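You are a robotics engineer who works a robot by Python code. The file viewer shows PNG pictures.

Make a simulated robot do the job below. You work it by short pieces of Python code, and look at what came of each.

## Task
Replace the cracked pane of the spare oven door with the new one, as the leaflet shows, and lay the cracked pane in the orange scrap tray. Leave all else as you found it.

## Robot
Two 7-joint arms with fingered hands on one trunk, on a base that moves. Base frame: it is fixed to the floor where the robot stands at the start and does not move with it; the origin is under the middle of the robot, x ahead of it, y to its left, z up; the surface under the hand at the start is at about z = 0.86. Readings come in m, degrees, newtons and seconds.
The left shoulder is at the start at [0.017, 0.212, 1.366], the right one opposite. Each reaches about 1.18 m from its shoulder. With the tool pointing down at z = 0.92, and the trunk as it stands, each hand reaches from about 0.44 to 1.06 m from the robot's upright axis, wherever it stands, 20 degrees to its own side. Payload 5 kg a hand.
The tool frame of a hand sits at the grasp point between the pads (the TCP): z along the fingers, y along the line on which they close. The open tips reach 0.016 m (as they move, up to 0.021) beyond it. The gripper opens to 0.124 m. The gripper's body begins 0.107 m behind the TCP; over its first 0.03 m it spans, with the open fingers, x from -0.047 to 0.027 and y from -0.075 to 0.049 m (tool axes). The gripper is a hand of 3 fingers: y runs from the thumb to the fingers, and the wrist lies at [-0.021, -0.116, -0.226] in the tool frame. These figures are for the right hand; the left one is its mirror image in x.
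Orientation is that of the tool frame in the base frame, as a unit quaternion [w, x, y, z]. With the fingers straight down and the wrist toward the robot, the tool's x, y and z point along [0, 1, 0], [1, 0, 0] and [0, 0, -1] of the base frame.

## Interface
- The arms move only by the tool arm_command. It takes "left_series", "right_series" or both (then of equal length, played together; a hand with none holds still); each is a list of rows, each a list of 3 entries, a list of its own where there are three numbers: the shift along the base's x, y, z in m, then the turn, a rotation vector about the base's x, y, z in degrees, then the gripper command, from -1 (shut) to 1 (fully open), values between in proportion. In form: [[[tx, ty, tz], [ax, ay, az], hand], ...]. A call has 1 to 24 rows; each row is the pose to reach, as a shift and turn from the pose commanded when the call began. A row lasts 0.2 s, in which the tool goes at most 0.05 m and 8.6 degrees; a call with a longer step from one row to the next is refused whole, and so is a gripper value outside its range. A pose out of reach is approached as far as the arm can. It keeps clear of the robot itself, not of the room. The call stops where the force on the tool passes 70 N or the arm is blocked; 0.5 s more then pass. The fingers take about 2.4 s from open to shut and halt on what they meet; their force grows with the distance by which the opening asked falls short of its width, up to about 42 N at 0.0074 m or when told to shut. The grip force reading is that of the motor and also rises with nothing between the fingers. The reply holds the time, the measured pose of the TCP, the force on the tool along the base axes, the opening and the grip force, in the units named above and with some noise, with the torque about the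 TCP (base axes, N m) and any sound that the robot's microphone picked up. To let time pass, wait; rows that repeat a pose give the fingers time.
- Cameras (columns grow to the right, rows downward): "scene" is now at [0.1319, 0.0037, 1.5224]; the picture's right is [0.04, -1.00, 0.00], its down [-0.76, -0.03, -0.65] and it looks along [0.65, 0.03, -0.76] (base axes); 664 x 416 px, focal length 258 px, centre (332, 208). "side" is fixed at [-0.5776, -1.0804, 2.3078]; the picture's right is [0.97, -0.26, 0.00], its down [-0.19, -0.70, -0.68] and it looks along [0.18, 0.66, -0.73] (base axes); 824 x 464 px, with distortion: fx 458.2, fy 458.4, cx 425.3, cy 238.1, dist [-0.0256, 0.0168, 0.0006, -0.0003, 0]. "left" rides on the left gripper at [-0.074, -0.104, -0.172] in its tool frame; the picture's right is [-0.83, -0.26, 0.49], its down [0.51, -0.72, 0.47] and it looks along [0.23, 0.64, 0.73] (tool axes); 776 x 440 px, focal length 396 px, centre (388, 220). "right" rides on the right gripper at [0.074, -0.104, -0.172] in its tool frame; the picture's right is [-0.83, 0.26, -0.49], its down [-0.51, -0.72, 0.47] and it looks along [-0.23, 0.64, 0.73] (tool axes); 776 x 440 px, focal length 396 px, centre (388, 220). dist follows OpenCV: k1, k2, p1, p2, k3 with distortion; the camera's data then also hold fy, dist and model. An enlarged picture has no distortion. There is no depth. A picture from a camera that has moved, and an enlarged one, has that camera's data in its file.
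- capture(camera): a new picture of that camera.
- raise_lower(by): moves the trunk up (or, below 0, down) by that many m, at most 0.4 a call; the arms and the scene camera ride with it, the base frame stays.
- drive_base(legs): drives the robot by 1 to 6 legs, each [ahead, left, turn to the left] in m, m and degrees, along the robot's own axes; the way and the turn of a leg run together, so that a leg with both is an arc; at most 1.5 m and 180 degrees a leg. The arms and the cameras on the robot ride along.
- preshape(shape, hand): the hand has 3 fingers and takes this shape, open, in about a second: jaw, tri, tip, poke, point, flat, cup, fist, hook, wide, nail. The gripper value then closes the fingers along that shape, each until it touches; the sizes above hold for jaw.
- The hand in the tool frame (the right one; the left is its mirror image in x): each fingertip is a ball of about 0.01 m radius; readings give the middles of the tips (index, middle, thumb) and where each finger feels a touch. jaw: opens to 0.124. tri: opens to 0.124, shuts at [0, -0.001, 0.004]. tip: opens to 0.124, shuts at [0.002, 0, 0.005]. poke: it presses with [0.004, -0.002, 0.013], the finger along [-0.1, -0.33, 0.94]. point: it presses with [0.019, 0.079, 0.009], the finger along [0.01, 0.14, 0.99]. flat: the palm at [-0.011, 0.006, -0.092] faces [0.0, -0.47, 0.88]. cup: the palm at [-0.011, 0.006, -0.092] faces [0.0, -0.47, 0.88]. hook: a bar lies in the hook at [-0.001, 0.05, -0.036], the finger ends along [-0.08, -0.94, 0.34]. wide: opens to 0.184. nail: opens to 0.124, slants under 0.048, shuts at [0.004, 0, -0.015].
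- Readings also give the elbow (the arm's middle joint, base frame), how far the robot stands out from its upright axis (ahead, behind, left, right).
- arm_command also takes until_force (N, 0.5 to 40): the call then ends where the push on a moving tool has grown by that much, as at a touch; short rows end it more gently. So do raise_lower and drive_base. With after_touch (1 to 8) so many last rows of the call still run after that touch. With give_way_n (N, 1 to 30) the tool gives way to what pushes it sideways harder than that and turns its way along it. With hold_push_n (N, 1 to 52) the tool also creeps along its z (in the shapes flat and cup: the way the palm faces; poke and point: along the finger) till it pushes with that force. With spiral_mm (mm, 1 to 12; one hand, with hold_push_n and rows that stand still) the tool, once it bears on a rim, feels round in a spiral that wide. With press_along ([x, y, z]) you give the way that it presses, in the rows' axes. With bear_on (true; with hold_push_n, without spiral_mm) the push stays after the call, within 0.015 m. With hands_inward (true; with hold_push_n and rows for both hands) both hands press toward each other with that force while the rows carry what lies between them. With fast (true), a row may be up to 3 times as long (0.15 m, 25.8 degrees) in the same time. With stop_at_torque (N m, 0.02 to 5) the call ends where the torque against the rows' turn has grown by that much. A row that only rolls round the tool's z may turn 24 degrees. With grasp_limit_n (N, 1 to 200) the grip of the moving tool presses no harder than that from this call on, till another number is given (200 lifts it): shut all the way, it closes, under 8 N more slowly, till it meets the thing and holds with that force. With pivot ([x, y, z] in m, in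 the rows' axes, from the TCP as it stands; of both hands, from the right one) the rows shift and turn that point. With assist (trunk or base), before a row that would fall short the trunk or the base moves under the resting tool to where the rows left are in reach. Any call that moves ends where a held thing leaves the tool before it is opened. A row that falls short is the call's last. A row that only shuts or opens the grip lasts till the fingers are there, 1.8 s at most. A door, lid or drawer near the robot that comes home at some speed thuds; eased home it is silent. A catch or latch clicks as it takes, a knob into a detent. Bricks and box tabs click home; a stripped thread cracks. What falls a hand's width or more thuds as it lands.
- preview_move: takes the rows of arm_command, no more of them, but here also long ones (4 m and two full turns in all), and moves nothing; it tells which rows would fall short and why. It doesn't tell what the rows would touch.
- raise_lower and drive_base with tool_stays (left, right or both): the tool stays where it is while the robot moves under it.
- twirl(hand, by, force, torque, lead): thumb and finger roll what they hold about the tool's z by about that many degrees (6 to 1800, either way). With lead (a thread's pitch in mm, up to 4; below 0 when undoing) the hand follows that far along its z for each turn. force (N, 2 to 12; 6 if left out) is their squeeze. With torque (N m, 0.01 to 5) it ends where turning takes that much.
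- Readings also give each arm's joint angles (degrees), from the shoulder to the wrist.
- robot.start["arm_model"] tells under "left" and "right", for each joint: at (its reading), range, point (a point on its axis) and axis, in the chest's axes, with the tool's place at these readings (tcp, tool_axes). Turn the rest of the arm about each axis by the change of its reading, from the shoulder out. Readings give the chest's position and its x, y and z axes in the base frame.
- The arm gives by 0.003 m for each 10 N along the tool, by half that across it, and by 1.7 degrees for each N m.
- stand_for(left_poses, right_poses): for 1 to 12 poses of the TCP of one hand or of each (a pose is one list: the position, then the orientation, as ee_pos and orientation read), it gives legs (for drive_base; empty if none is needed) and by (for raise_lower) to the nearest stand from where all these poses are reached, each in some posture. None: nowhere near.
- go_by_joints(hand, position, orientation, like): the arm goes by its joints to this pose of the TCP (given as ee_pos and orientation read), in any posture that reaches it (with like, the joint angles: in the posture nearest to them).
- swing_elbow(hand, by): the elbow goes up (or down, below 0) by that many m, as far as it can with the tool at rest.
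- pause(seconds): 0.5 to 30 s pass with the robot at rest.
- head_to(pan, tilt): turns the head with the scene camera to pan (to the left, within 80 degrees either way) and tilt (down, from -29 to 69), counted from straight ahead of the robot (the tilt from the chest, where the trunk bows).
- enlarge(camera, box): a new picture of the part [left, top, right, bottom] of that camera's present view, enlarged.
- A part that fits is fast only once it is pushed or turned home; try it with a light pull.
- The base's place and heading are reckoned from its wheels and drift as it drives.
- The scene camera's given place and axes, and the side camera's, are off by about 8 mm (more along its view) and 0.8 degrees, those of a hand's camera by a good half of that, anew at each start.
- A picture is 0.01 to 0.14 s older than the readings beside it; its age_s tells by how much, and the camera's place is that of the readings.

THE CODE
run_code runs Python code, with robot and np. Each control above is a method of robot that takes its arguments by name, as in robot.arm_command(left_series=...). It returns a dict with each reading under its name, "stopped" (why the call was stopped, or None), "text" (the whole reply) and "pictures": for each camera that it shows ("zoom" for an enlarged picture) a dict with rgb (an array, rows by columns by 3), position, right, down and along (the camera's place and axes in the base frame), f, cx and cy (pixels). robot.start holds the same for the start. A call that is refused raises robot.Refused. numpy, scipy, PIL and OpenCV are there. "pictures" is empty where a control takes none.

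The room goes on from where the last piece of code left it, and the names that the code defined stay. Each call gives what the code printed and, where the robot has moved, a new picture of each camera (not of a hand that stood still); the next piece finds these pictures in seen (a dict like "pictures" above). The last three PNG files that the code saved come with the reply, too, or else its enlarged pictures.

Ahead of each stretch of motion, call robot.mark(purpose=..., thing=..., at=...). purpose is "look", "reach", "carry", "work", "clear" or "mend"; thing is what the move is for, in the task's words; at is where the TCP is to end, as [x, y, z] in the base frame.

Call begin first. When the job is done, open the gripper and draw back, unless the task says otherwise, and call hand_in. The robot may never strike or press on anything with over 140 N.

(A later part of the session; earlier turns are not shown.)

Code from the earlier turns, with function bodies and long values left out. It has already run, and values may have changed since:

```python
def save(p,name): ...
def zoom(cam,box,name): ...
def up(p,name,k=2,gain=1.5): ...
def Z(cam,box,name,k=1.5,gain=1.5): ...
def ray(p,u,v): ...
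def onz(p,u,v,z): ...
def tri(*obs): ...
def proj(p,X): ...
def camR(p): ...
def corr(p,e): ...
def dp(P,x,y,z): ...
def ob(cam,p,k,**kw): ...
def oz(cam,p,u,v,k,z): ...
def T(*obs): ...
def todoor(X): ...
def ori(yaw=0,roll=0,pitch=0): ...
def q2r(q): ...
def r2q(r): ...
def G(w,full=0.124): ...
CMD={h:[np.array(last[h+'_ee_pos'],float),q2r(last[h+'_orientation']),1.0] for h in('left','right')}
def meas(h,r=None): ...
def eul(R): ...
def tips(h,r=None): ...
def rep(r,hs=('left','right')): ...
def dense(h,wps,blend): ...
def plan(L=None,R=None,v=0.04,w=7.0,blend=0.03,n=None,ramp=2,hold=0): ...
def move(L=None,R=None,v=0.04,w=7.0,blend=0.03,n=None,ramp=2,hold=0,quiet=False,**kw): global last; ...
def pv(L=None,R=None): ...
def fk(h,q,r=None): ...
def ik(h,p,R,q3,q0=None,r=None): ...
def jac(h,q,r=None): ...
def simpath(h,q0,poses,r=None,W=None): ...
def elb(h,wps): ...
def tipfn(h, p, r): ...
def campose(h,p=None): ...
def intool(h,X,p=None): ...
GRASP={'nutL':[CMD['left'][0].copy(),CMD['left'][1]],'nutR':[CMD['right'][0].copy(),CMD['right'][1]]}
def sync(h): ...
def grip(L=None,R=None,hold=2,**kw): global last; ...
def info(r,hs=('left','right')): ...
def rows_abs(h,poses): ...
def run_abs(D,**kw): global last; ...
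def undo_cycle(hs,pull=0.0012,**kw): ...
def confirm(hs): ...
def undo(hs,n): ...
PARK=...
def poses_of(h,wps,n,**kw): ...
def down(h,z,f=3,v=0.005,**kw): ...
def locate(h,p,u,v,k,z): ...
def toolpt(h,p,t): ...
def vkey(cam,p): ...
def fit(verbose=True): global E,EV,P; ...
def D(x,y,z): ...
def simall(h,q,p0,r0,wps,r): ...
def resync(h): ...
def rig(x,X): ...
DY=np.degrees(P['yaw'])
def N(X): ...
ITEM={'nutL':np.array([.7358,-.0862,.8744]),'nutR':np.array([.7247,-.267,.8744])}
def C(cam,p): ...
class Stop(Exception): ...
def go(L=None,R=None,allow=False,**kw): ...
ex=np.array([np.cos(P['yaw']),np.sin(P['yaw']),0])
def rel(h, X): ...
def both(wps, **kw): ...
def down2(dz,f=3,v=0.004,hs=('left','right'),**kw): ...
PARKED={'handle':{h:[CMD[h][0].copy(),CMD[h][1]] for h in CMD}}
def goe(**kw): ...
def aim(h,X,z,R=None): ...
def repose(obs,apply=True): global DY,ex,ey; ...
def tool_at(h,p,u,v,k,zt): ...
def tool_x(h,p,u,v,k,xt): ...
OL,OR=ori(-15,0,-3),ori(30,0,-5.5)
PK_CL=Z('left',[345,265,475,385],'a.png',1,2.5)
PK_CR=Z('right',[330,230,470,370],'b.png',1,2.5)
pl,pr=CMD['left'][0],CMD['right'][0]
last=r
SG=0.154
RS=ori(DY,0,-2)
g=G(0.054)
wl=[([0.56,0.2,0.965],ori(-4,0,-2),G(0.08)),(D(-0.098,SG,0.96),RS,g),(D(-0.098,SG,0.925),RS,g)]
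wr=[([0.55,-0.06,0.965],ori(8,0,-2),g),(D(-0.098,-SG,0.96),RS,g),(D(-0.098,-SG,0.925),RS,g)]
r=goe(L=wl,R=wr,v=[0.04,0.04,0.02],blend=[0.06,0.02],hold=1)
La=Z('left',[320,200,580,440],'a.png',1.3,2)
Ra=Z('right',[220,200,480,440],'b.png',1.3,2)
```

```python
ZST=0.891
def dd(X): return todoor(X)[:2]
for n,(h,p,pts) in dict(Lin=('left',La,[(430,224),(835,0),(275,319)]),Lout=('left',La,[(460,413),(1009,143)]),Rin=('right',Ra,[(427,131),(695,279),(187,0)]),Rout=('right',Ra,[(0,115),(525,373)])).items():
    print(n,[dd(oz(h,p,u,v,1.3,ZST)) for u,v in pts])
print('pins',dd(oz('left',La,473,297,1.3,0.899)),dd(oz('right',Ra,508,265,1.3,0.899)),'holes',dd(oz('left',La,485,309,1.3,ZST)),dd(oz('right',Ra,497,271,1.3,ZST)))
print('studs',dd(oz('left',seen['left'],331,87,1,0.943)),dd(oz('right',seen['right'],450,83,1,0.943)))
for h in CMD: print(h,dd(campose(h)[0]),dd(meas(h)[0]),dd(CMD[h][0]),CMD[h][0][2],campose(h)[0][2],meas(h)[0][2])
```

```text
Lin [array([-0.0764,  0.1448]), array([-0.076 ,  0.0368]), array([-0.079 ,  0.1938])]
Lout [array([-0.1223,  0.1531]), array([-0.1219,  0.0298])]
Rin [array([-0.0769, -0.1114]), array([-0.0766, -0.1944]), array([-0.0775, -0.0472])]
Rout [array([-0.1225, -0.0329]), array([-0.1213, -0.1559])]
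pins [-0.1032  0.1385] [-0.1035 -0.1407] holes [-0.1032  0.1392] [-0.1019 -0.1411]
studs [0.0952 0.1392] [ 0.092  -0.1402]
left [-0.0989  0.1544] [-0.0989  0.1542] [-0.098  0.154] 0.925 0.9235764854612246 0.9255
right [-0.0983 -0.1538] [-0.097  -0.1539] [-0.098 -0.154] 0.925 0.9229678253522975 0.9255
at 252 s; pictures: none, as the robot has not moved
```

```python
g=G(0.0495)
tl=np.r_[(CMD['left'][0]+ex*0.001)[:2],0.891]; tr=np.r_[(CMD['right'][0]+ex*0.0005)[:2],0.891]
r=go(L=[(tl+[0,0,0.015],RS,g),(tl,RS,g)],R=[(tr+[0,0,0.015],RS,g),(tr,RS,g)],v=0.01,blend=0.003)
r=down2(0.014,f=2.5,v=0.002)
La=Z('left',[330,220,500,400],'a.png',1.2,2)
Ra=Z('right',[290,210,460,390],'b.png',1.2,2)
```

```text
left [0.527  0.4406 0.8898] [-1.2  -0.03 -1.93] F [0.4, 0.5, 0.2] T [0.02, 0.0, 0.03] w 0.0505 gf 0.1 idx [-0.0035  0.035  -0.0128] th [-0.0018 -0.0359 -0.0142] elb [0.01 0.32 0.98]
  right [0.5209 0.1327 0.8894] [-0.91  0.11 -1.83] F [0.5, -0.9, 0.8] T [-0.02, 0.03, 0.0] w 0.0501 gf 0.1 idx [ 0.0029  0.0351 -0.0128] th [ 0.002  -0.0362 -0.0147] elb [ 0.43 -0.33  1.13]
down: stopped in row 7 (right hand): the force on the tool changed by as much as 
  left [0.5268 0.4411 0.8815] [-1.18  0.04 -2.  ] F [-0.2, -0.4, 0.9] T [0.01, -0.01, -0.02] w 0.0503 gf 0.1 idx [-0.0035  0.035  -0.0128] th [-0.0018 -0.0359 -0.0142] elb [0.   0.31 0.98]
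  right [0.5201 0.1313 0.8813] [-0.96  0.14 -1.88] F [0.3, 0.4, 1.1] T [0.02, -0.04, 0.0] w 0.05 gf 0.0 idx [ 0.003   0.0343 -0.0126] th [ 0.002  -0.0362 -0.0147] elb [ 0.42 -0.33  1.12]
   > left_touch: [[-0.0068, 0.0312, -0.0022], -, -]
   > right_touch: [[0.0077, 0.0299, -0.0027], -, -]
at 255 s; pictures: scene, right, left, side, a.png, b.png
```

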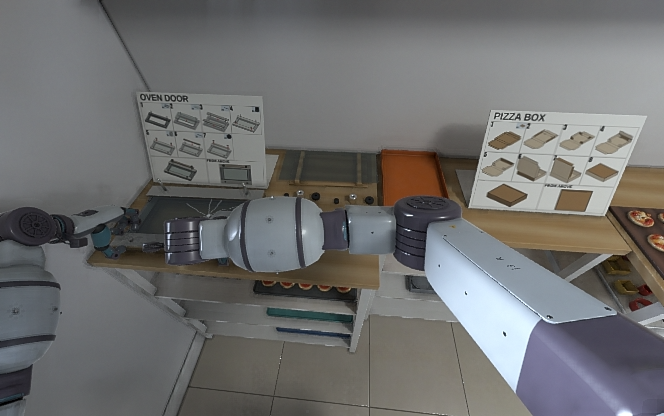

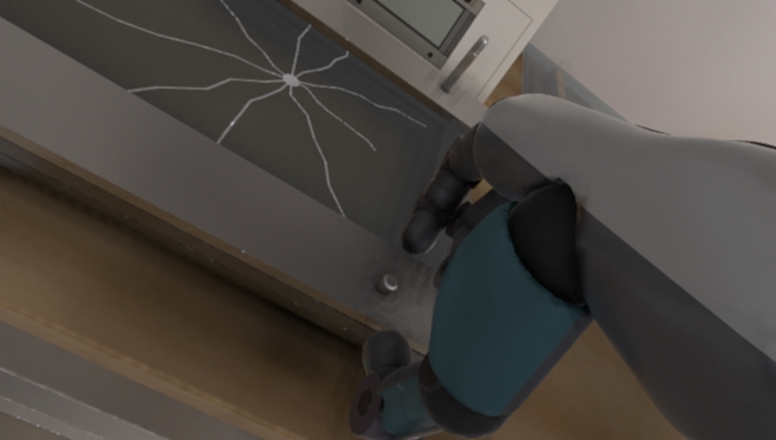

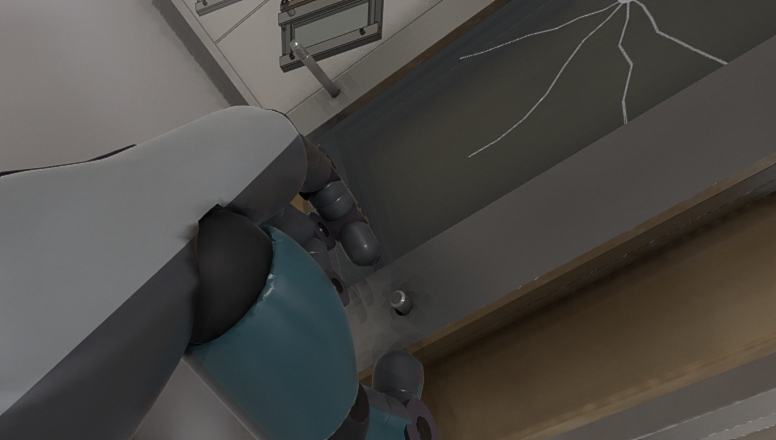

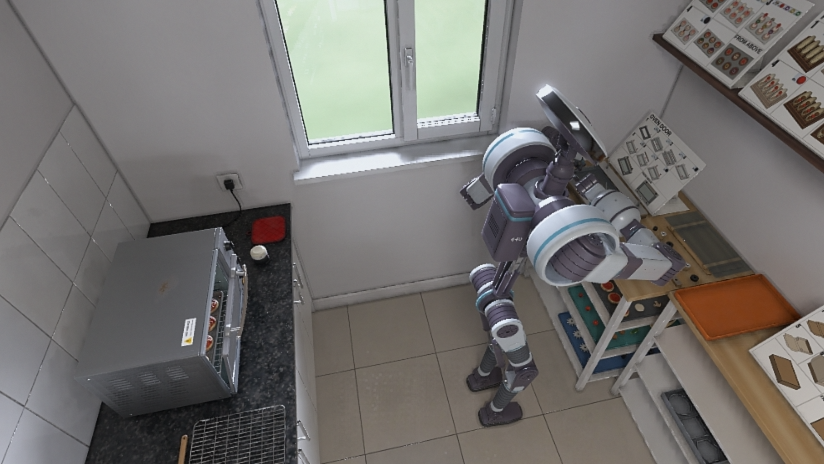

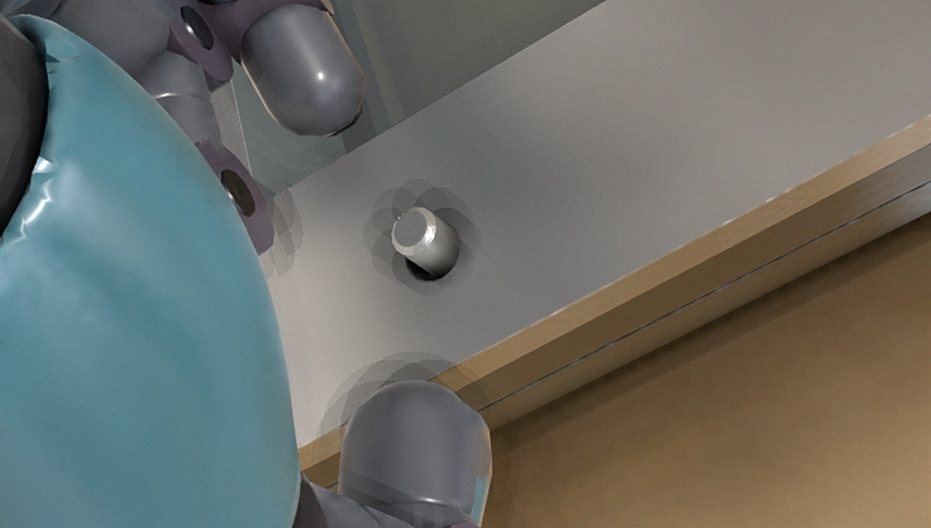

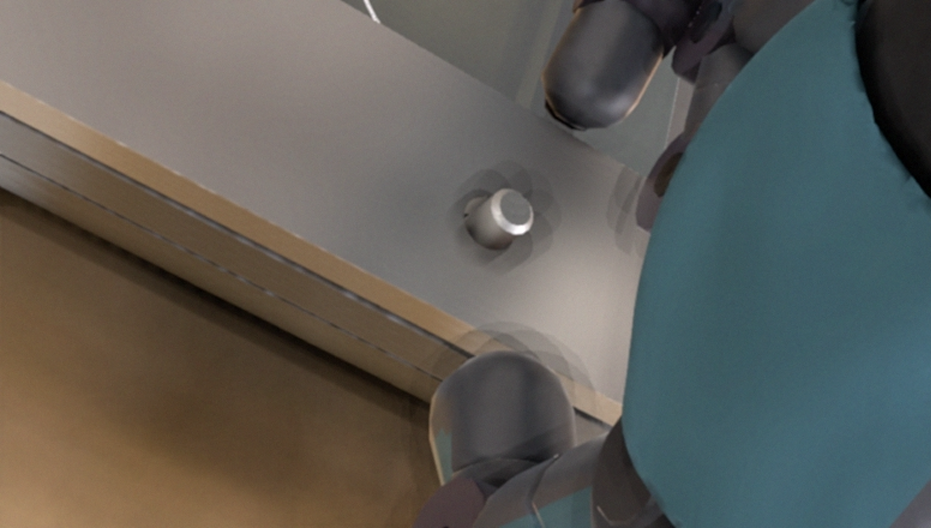

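```python
r=grip(G(0.03),G(0.03),grasp_limit_n=8,hold_push_n=2,hold=2); info(r)
for h in CMD: resync(h); CMD[h][1]=RS
GRASP['fs']={h:[CMD[h][0].copy(),CMD[h][1]] for h in CMD}
FL0=Z('left',[330,220,500,400],'a.png',1.2,2); FR0=Z('right',[290,210,460,390],'b.png',1.2,2)
```

```text
left [0.5261 0.4417 0.8809] [-1.17 -0.03 -1.98] F [-2.51, 0.6, 3.03] T [-0.03, 0.01, 0.01] w 0.038 gf 8.0 idx [-0.0043  0.0274 -0.0154] th [-0.003  -0.0309 -0.0156] elb [0.   0.31 0.98]
  right [0.5201 0.1313 0.8813] [-0.97  0.14 -1.89] F [-1.32, -0.08, 2.63] T [0.04, -0.03, 0.03] w 0.0389 gf 4.9 idx [ 0.0034  0.0295 -0.0154] th [ 0.0032 -0.0305 -0.0153] elb [ 0.42 -0.33  1.12]
   > left_touch: [[-0.0026, 0.0218, -0.0098], -, [0.0003, -0.0233, -0.0076]]
   > right_touch: [[0.0039, 0.0222, -0.0116], -, [0.001, -0.0215, -0.0086]]
at 257 s; pictures: scene, right, left, side, a.png, b.png
```

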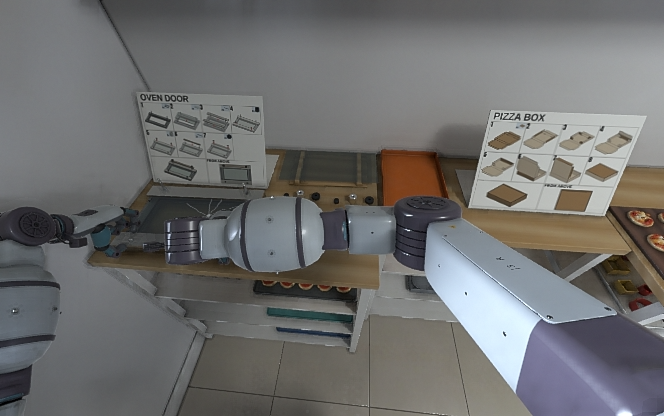

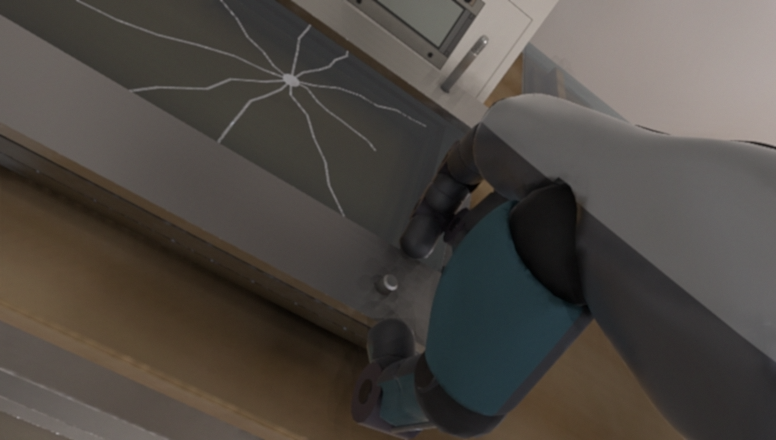

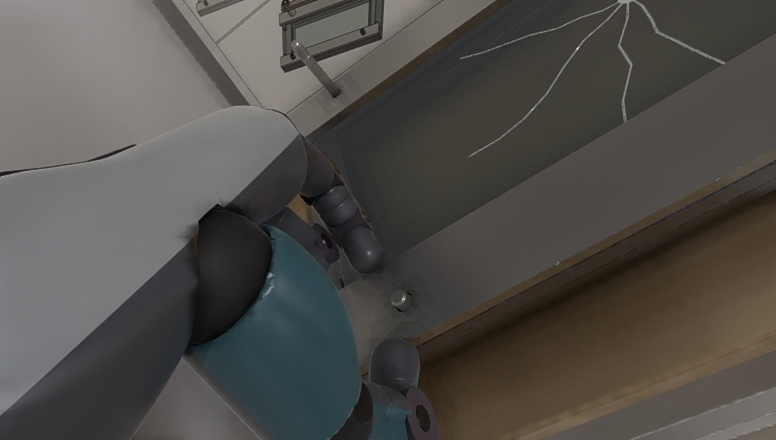

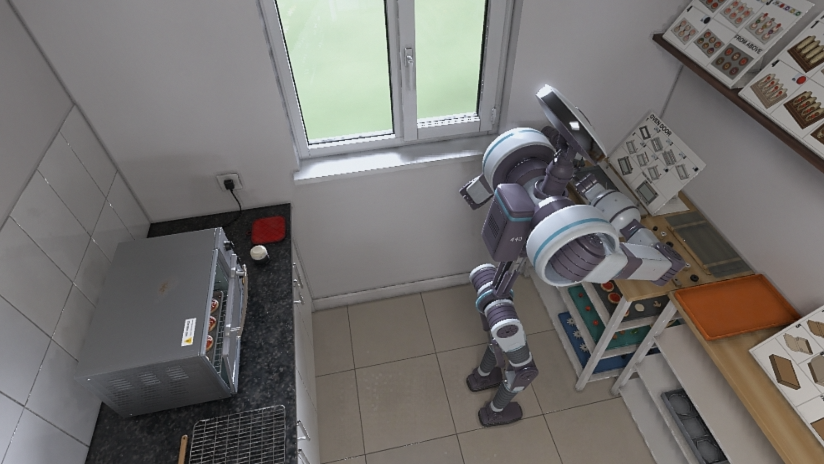

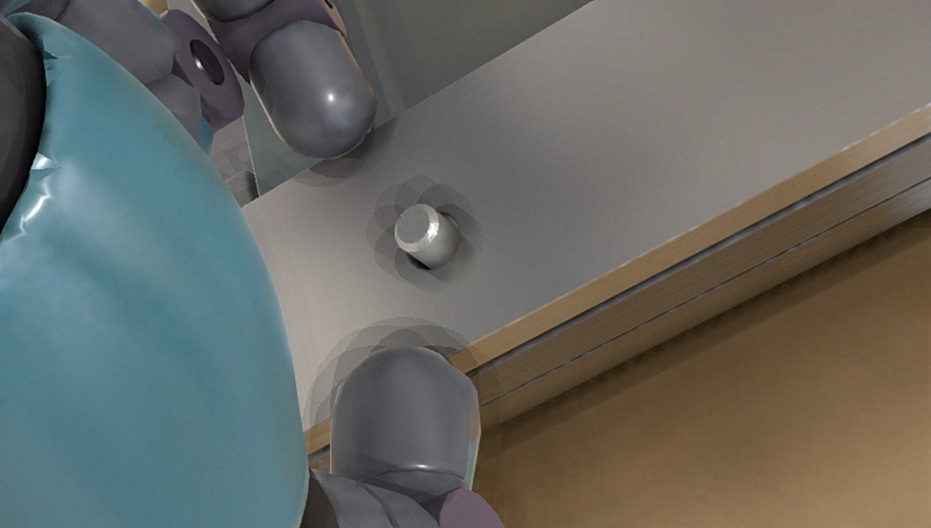

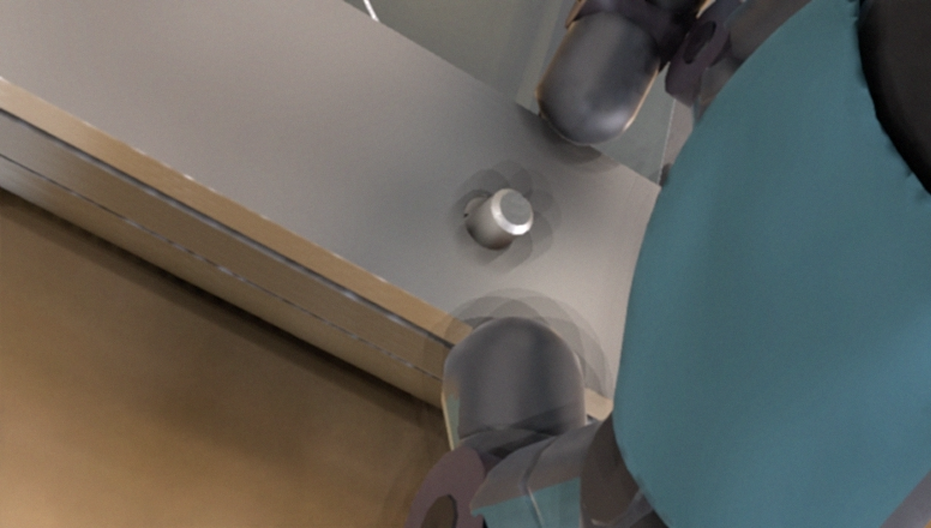

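```python
RS2=ori(DY,0,-3.5)
r=run_abs({h:[(CMD[h][0],RS,G(0.0445)),(CMD[h][0]-[0,0,0.001],RS2,G(0.0445))]+[(CMD[h][0]-[0,0,0.0022],RS2,G(0.0445))]*4 for h in CMD},hold_push_n=3); info(r)
for h in CMD: resync(h); CMD[h][1]=RS2
r=grip(G(0.03),G(0.03),grasp_limit_n=12,hold_push_n=3,hold=2); info(r)
for h in CMD: resync(h); CMD[h][1]=RS2
GRASP['fs']={h:[CMD[h][0].copy(),CMD[h][1]] for h in CMD}
FL0=Z('left',[330,220,500,400],'a.png',1.2,2); FR0=Z('right',[290,210,460,390],'b.png',1.2,2)
```

```text
left [0.5263 0.4402 0.8765] [-1.15  0.06 -3.91] F [-0.45, -0.47, 2.29] T [-0.02, -0.09, 0.01] w 0.0454 gf 0.0 idx [-0.0027  0.0323 -0.015 ] th [-0.0034 -0.0327 -0.0171] elb [-0.    0.31  0.98]
  right [0.5199 0.1327 0.8767] [-0.95 -0.07 -3.53] F [0.38, 0.47, 3.89] T [0.05, -0.17, 0.02] w 0.0443 gf 0.1 idx [ 0.0039  0.0316 -0.0144] th [ 0.003  -0.0333 -0.0161] elb [ 0.42 -0.33  1.12]
   > left_touch: [[-0.008, 0.0272, -0.0053], -, [-0.0027, -0.0226, -0.0157]]
   > right_touch: [[0.0086, 0.0259, -0.0057], -, -]
  left [0.5262 0.4402 0.8775] [-1.06  0.   -3.78] F [-3.19, -0.17, 3.39] T [-0.02, -0.04, 0.03] w 0.0381 gf 12.0 idx [-0.0036  0.0277 -0.0149] th [-0.0031 -0.0313 -0.0158] elb [-0.    0.31  0.98]
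  right [0.519  0.131  0.8758] [-0.95 -0.21 -3.42] F [-2.55, 0.46, 3.2] T [-0.01, -0.05, -0.04] w 0.0398 gf 12.0 idx [ 0.0045  0.0283 -0.015 ] th [ 0.0034 -0.0305 -0.0161] elb [ 0.42 -0.32  1.12]
   > left_touch: [[-0.004, 0.0223, -0.0133], -, [-0.0021, -0.0223, -0.0143]]
   > right_touch: [[0.0043, 0.0231, -0.0129], -, [0.002, -0.0218, -0.0136]]
at 262 s; pictures: scene, right, left, side, a.png, b.png
```

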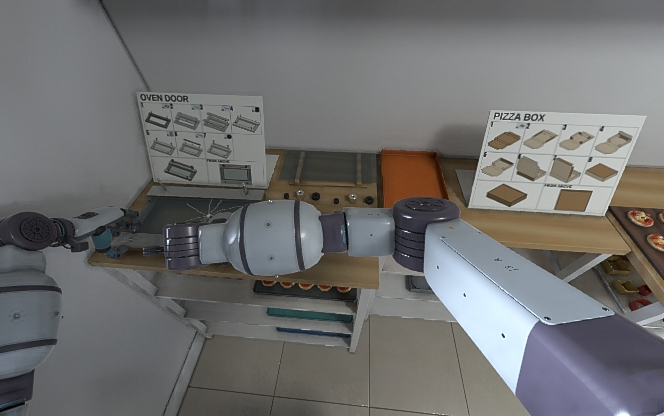

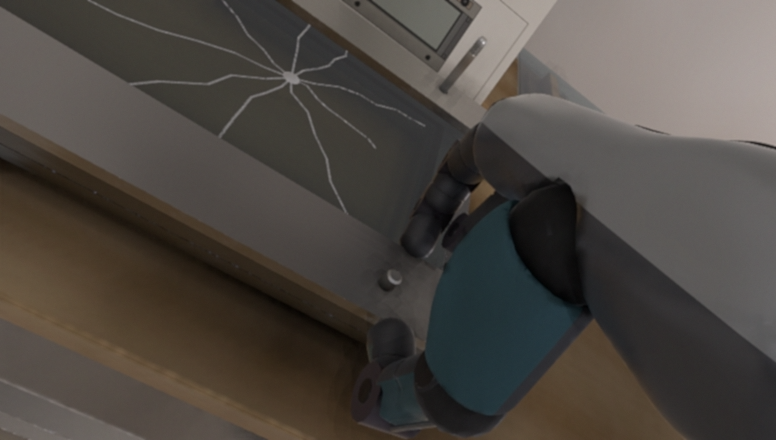

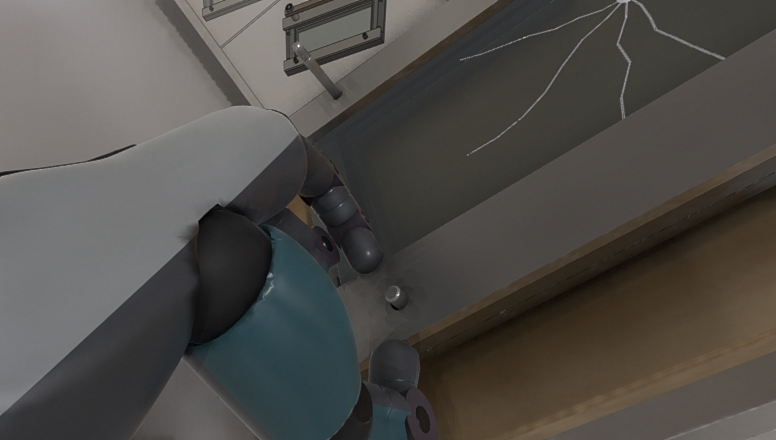

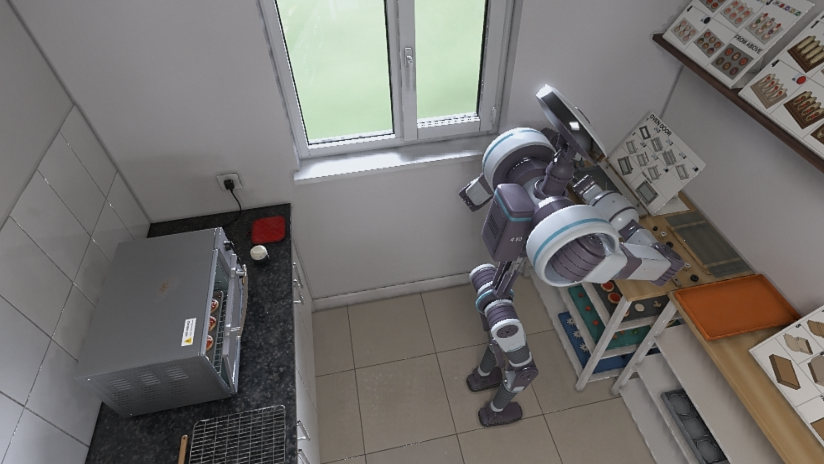

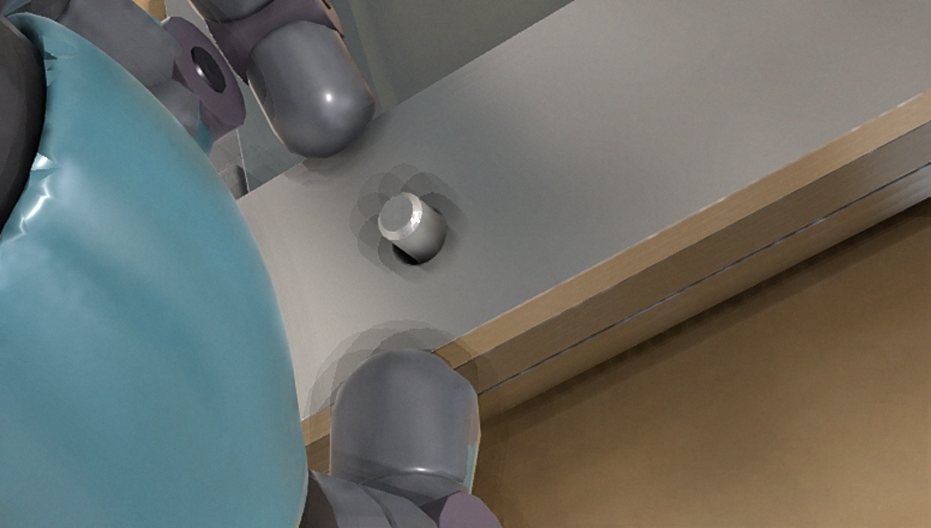

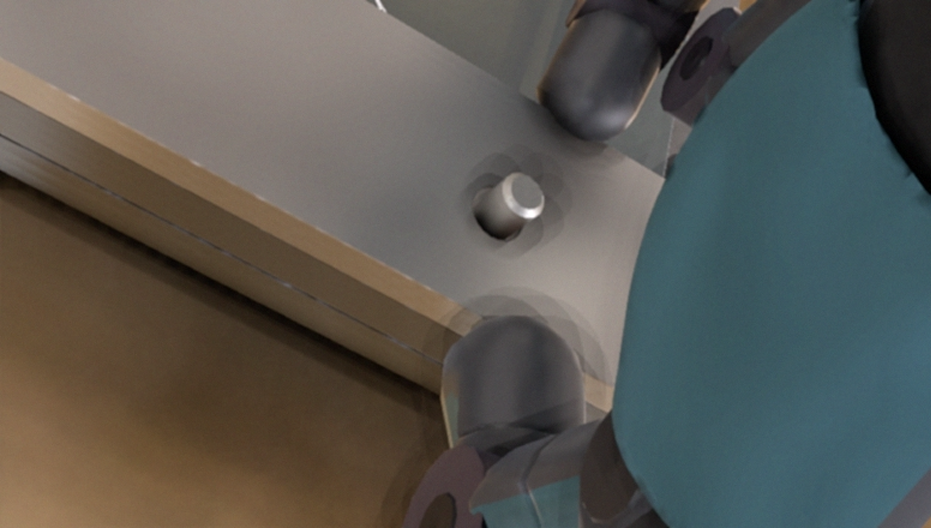

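```python
SPK=np.array([0.505,-0.122])   # centre of the parked strips
SH=SPK-D(-0.098,0,0)[:2]
robot.mark(purpose='carry',thing='front strip',at=(CMD['right'][0]+np.r_[SH,-0.025]).tolist())
r=both([[-0.0003,0,0.03]],v=0.008)
FL1=Z('left',[330,220,500,400],'a.png',1.2,2); FR1=Z('right',[290,210,460,390],'b.png',1.2,2)
```

```text
left [0.5263 0.4406 0.9058] [-1.19  0.03 -3.65] F [0.6, -0.3, -0.7] T [0.03, 0.03, -0.01] w 0.0367 gf 12.2 idx [-0.0039  0.0285 -0.0146] th [-0.0034 -0.0296 -0.0168] elb [0.   0.32 0.99]
  right [0.5197 0.131  0.9048] [-0.87 -0.18 -3.38] F [-0.7, 1.0, -0.9] T [0.0, 0.01, 0.05] w 0.0383 gf 12.3 idx [ 0.004   0.0291 -0.0138] th [ 0.0031 -0.0286 -0.0175] elb [ 0.42 -0.33  1.11]
   > left_touch: [[0.0023, 0.0218, -0.006], -, [-0.0026, -0.0217, -0.015]]
   > right_touch: [[-0.0023, 0.0232, -0.0058], -, [0.003, -0.0214, -0.0143]]
at 264 s; pictures: scene, right, left, side, a.png, b.png
```

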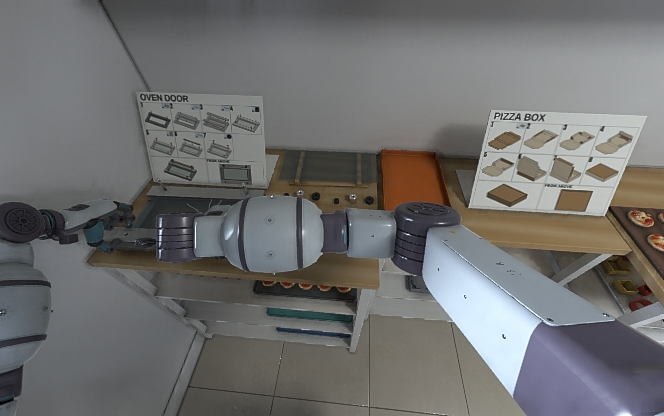

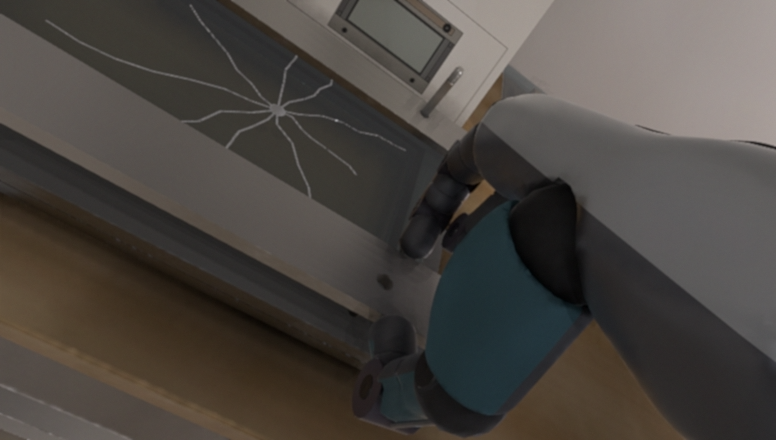

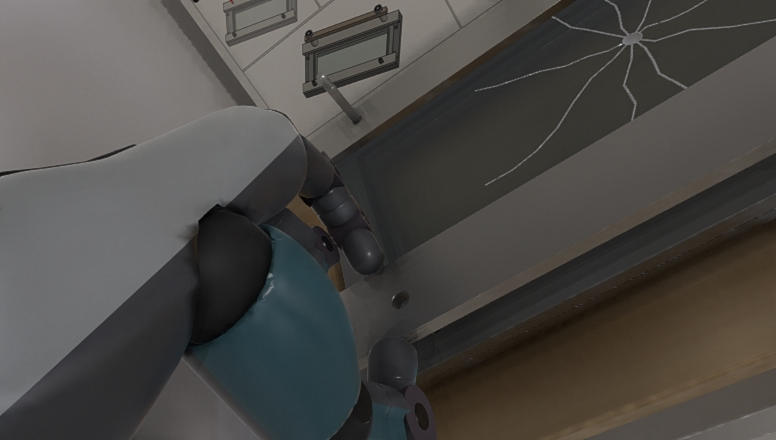

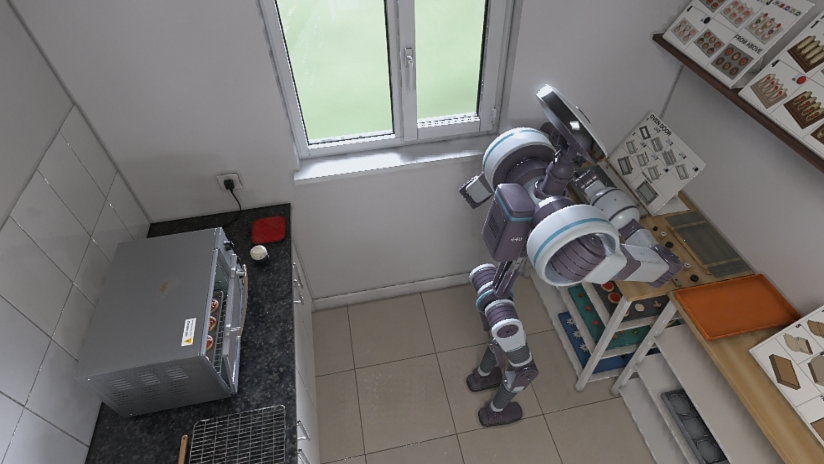

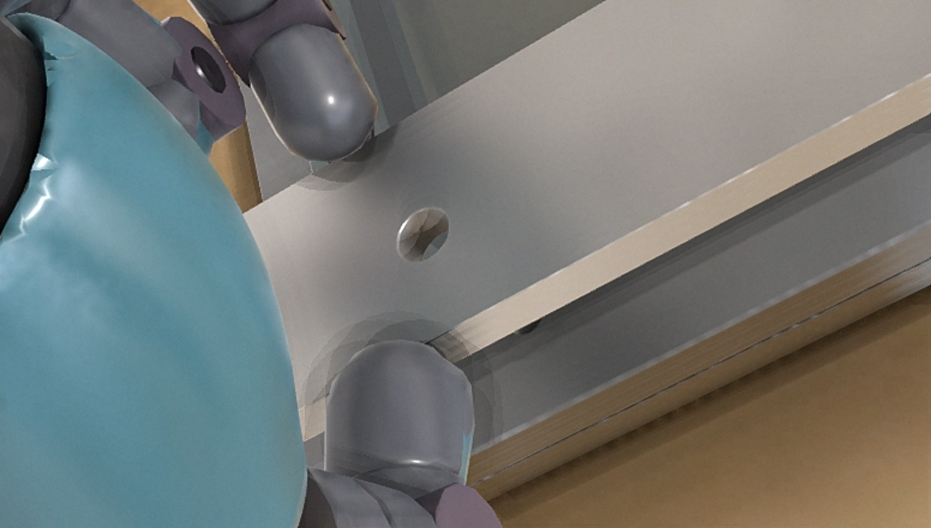

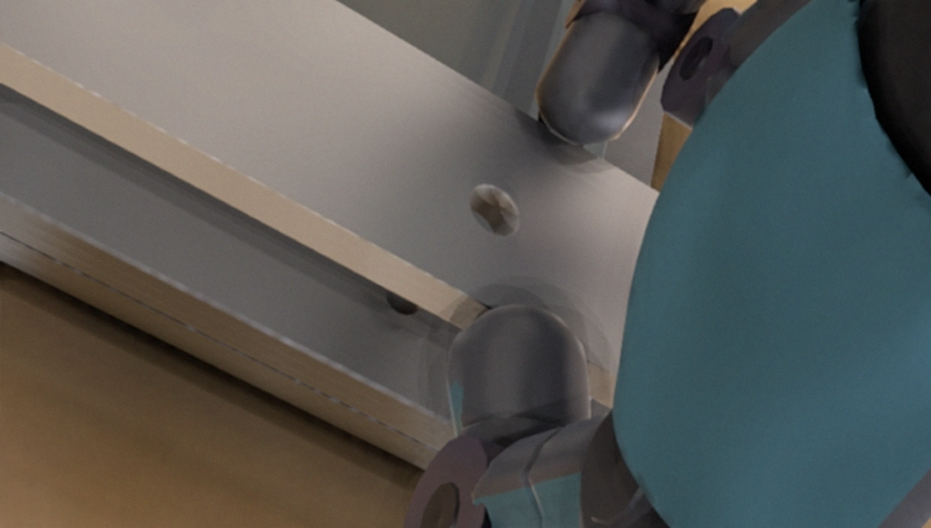

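```python
r=both([[SH[0]*0.1,SH[1]*0.08,0.012],[SH[0],SH[1],0.01],[SH[0],SH[1],-0.044]],v=[0.02,0.035,0.02],blend=[0.015,0.03])
r=down2(0.016,f=2.5,v=0.003)
La=Z('left',[330,220,500,400],'a.png',1.2,2); Ra=Z('right',[290,210,460,390],'b.png',1.2,2)
```

```text
left [0.5096 0.0316 0.8614] [-1.28  0.04 -3.62] F [0.2, 0.2, -1.2] T [-0.01, 0.0, -0.09] w 0.0363 gf 12.5 idx [-0.0039  0.0285 -0.0146] th [-0.003  -0.0298 -0.0155] elb [-0.02  0.13  0.9 ]
  right [ 0.5024 -0.2759  0.8609] [-0.82 -0.15 -3.24] F [-0.4, -0.3, -0.5] T [-0.02, -0.01, 0.03] w 0.0379 gf 11.9 idx [ 0.0044  0.029  -0.015 ] th [ 0.0031 -0.0286 -0.0175] elb [ 0.3  -0.72  1.16]
   > left_touch: [[0.0022, 0.0223, -0.0052], -, [-0.0029, -0.022, -0.0155]]
   > right_touch: [[-0.0017, 0.0235, -0.0061], -, [0.0032, -0.0211, -0.0148]]
down: stopped in row 3 (left hand): the force on the tool changed by as much as w
  left [0.5092 0.0319 0.8582] [-1.28 -0.04 -3.65] F [0.0, 0.5, -0.1] T [-0.01, -0.01, -0.1] w 0.0369 gf 11.5 idx [-0.0039  0.0285 -0.0146] th [-0.003  -0.0298 -0.0155] elb [-0.02  0.14  0.9 ]
  right [ 0.5025 -0.2764  0.8578] [-0.91 -0.25 -3.28] F [0.8, -0.2, -0.2] T [0.01, -0.02, 0.01] w 0.0386 gf 12.3 idx [ 0.0044  0.029  -0.015 ] th [ 0.0031 -0.0286 -0.0175] elb [ 0.3  -0.72  1.16]
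   > left_touch: [[0.002, 0.0215, -0.0059], -, [-0.0029, -0.0225, -0.0147]]
   > right_touch: [[-0.0018, 0.0227, -0.0063], -, [0.0028, -0.0214, -0.0145]]
at 269 s; pictures: scene, right, left, side, a.png, b.png
```

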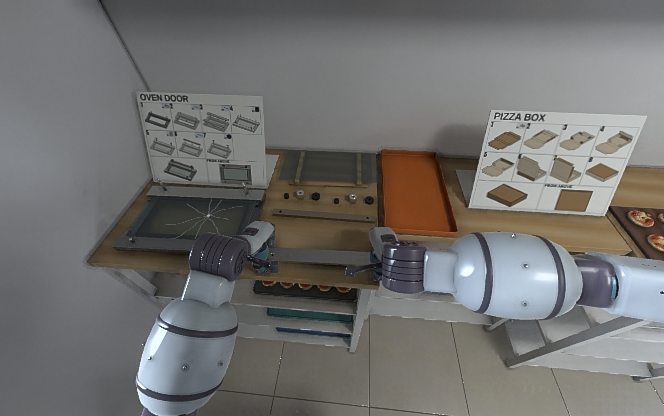

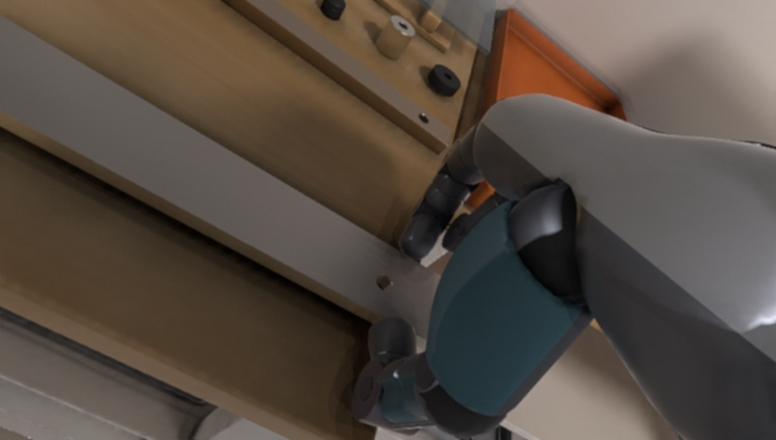

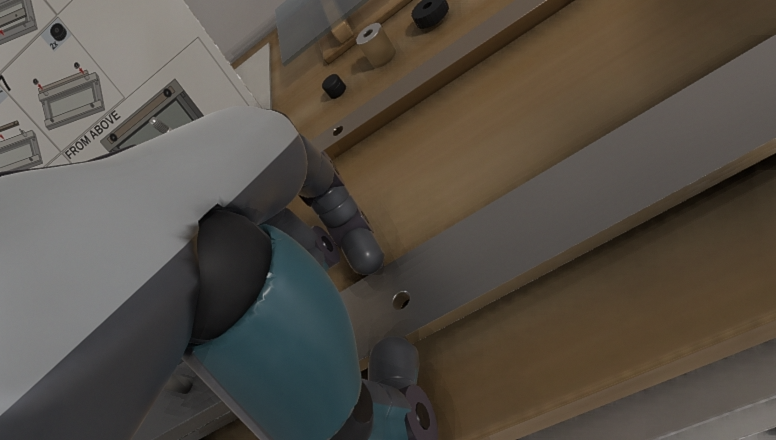

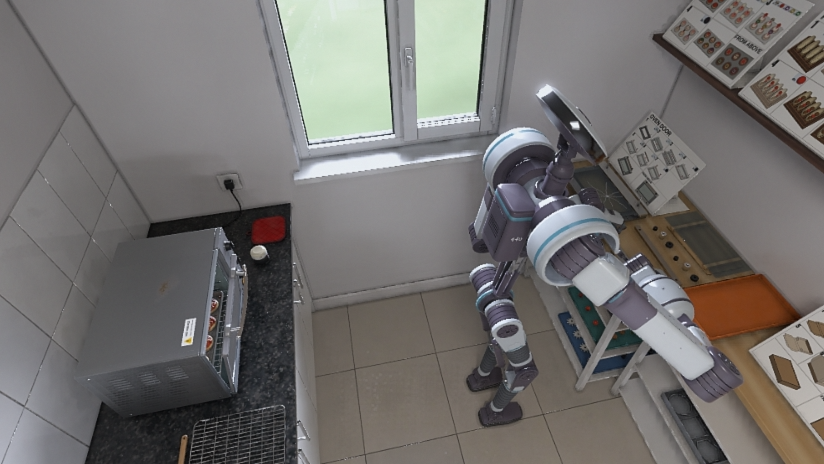

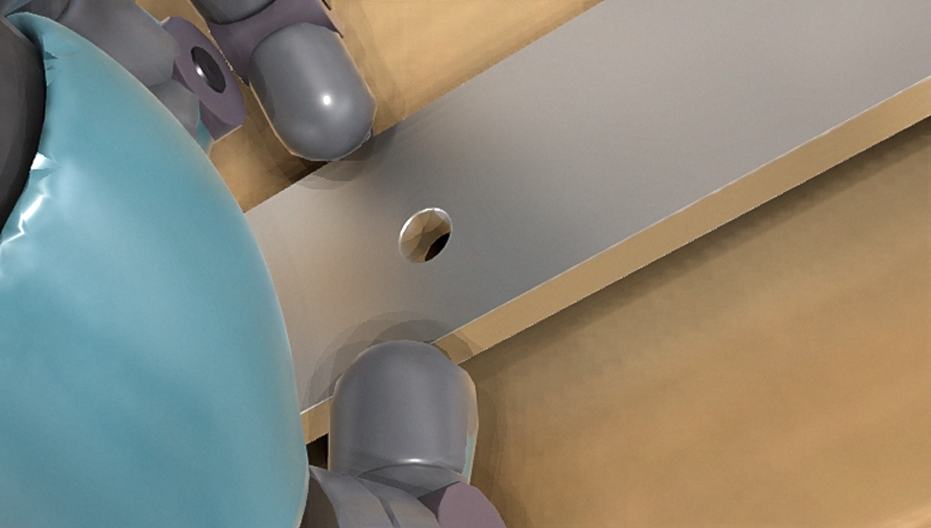

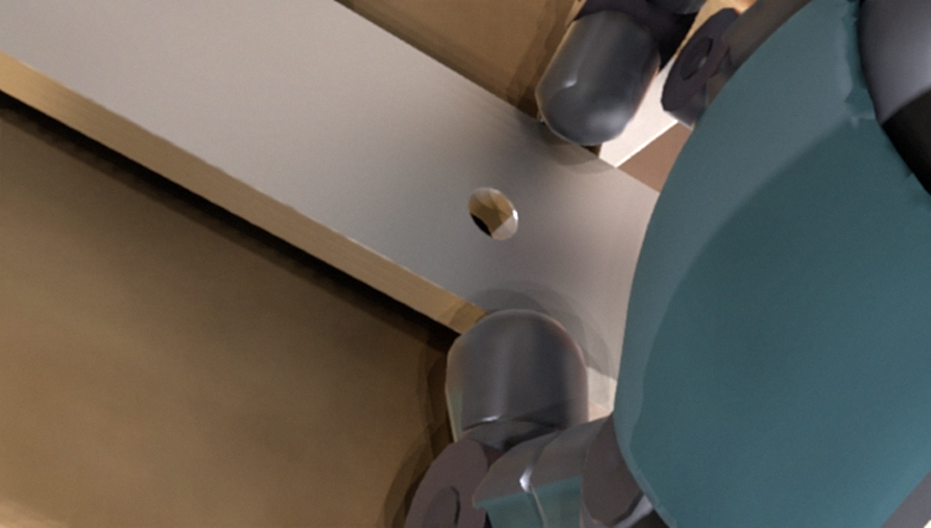

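```python
pl,pr=CMD['left'][0].copy(),CMD['right'][0].copy()
robot.mark(purpose='clear',thing='front strip',at=(pr+[0,0,0.02]).tolist())
r=run_abs({h:[(p-[0,0,0.002],RS2,G(0.036)),(p-[0,0,0.003],RS2,G(0.042)),(p-[0,0,0.003],RS2,G(0.048)),(p+[0,0,0.002],RS2,G(0.05)),(p+[0,0,0.015],RS2,G(0.05))] for h,p in (('left',pl),('right',pr))}); info(r)
PK_FL=Z('left',[330,220,560,420],'c.png',1,2); PK_FR=Z('right',[230,210,460,410],'d.png',1,2)
if r['stopped']: raise Stop(r['stopped'])
```

```text
left [0.5093 0.0323 0.8745] [-1.12  0.04 -3.76] F [0.0, 0.0, -0.4] T [-0.02, -0.03, 0.02] w 0.0505 gf 0.0 idx [-0.003   0.0346 -0.0124] th [-0.0018 -0.0354 -0.0149] elb [-0.01  0.14  0.9 ]
  right [ 0.5019 -0.2768  0.8719] [-0.94 -0.22 -3.29] F [-0.2, 0.5, 0.4] T [0.01, -0.01, 0.01] w 0.0498 gf 0.0 idx [ 0.0029  0.034  -0.0126] th [ 0.003  -0.0361 -0.0149] elb [ 0.3  -0.72  1.17]
at 271 s; pictures: scene, right, left, side, c.png, d.png
```

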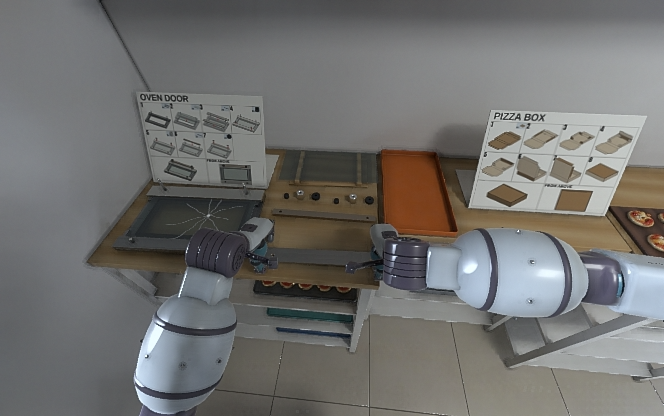

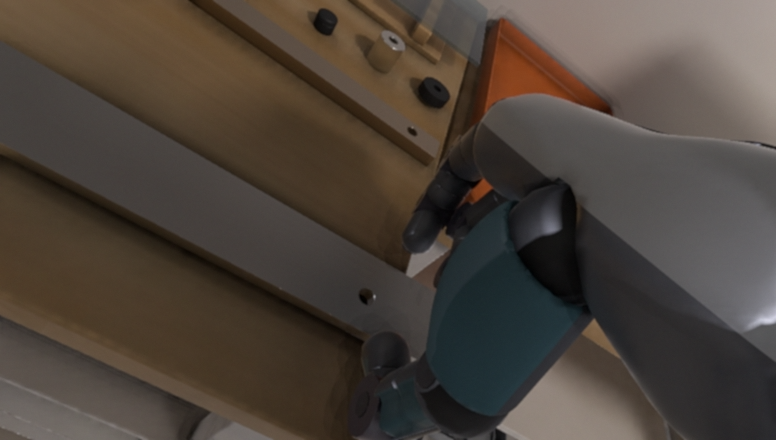

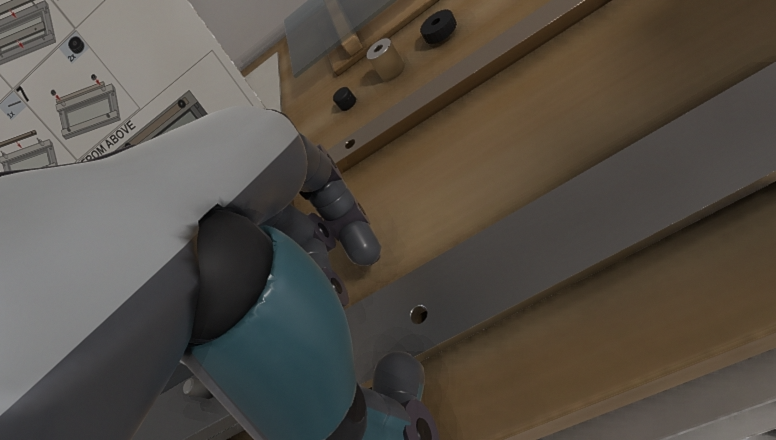

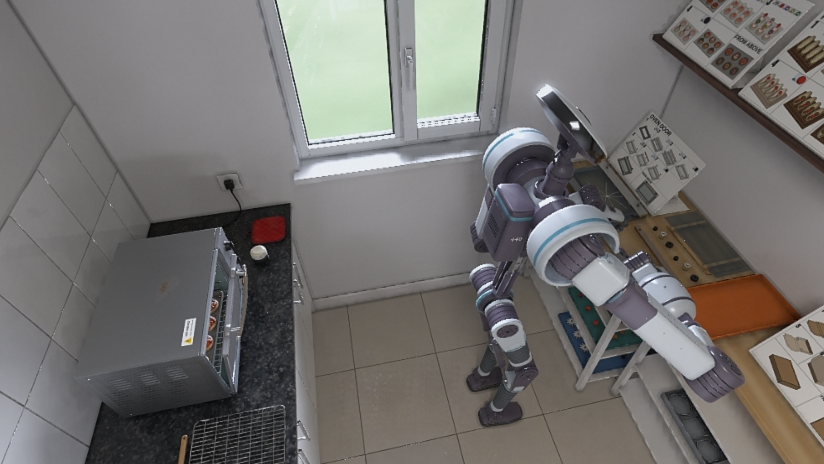

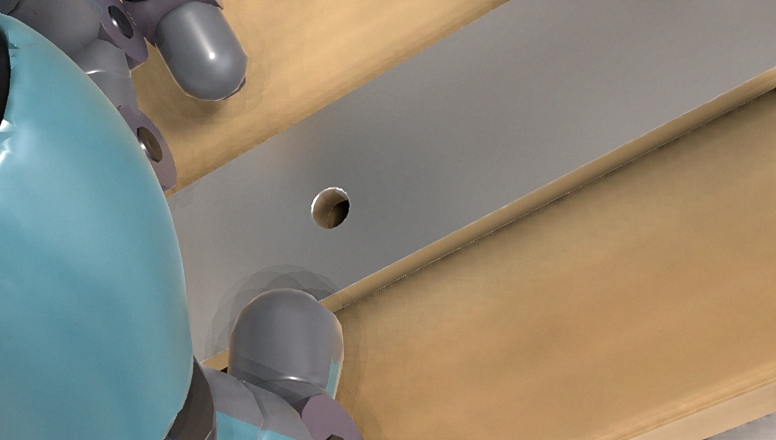

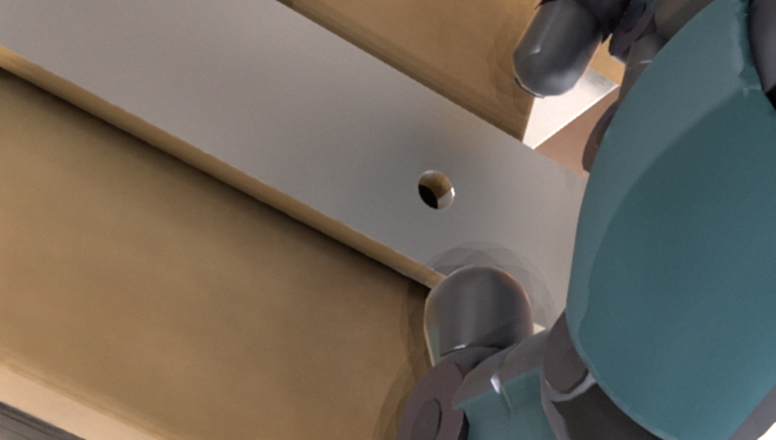

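```python
ITEM['fL']=oz('left',PK_FL,330,208,1,0.866); ITEM['fR']=oz('right',PK_FR,436,189,1,0.866); print(ITEM['fL'],ITEM['fR'],last['right_fingertips'])
RS=ori(DY,0,-1.5); g=G(0.049); pl,pr=CMD['left'][0],CMD['right'][0]
robot.mark(purpose='reach',thing='back strip',at=D(0.098,-SG,0.88).tolist())
wl=[(pl+[0.01,0.01,0.075],RS,g),(D(0.09,SG-0.02,0.97),RS,g),(D(0.098,SG,0.96),RS,g),(D(0.098,SG,0.915),RS,g)]
wr=[(pr+[0.01,0.01,0.075],RS,g),(D(0.09,-SG-0.02,0.97),RS,g),(D(0.098,-SG,0.96),RS,g),(D(0.098,-SG,0.915),RS,g)]
elb('left',wl)
r=goe(L=wl,R=wr,v=[0.035,0.045,0.03,0.02],blend=[0.04,0.015,0.012],hold=1); print(r['stands out'])
La=Z('left',[320,200,580,440],'a.png',1.3,2)
Ra=Z('right',[220,200,480,440],'b.png',1.3,2)
```

```text
[0.5065 0.019  0.866 ] [ 0.4992 -0.2632  0.866 ] [[0.0029, 0.034, -0.0126], [-0.0134, -0.0045, -0.0568], [0.003, -0.0361, -0.0149]]
   left [  6.  14.  -3. 132.   8. -87.  10.] elbow [0.017 0.141 0.902] wrist [0.387 0.06  1.131]
   left [ 10.  14.  -2. 134.  10. -94.  11.] elbow [0.052 0.146 0.904] wrist [0.396 0.065 1.171]
   left [ 19.  25.  12. 114.  28. -88.  -1.] elbow [0.119 0.236 0.947] wrist [0.494 0.253 1.182]
   left [ 33.  34.  15.  85.  37. -80. -17.] elbow [0.206 0.305 1.024] wrist [0.592 0.441 1.192]
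   left [ 34.  34.  15.  83.  38. -79. -18.] elbow [0.209 0.307 1.027] wrist [0.597 0.451 1.187]
   left [ 35.  35.  15.  81.  38. -78. -19.] elbow [0.213 0.309 1.031] wrist [0.601 0.461 1.182]
   left [ 34.  34.  15.  79.  38. -76. -20.] elbow [0.209 0.305 1.025] wrist [0.601 0.461 1.16 ]
   left [ 33.  33.  15.  78.  38. -74. -21.] elbow [0.205 0.3   1.019] wrist [0.601 0.461 1.137]
  left [0.7242 0.4378 0.9154] [-1.16 -0.06 -1.57] F [0.4, -0.5, 0.0] T [0.02, -0.03, -0.02] w 0.0495 gf 0.0 idx [-0.002   0.0344 -0.0136] th [-0.0018 -0.0354 -0.0149] elb [0.21 0.3  1.02]
  right [0.7179 0.1294 0.9149] [-0.99 -0.1  -1.25] F [-0.1, -1.3, -0.8] T [0.0, 0.02, 0.0] w 0.0499 gf 0.1 idx [ 0.0029  0.034  -0.0126] th [ 0.0028 -0.0349 -0.0143] elb [ 0.45 -0.3   1.19]
[0.802, 0.26, 0.7, 0.285]
at 275 s; pictures: scene, right, left, side, a.png, b.png
```

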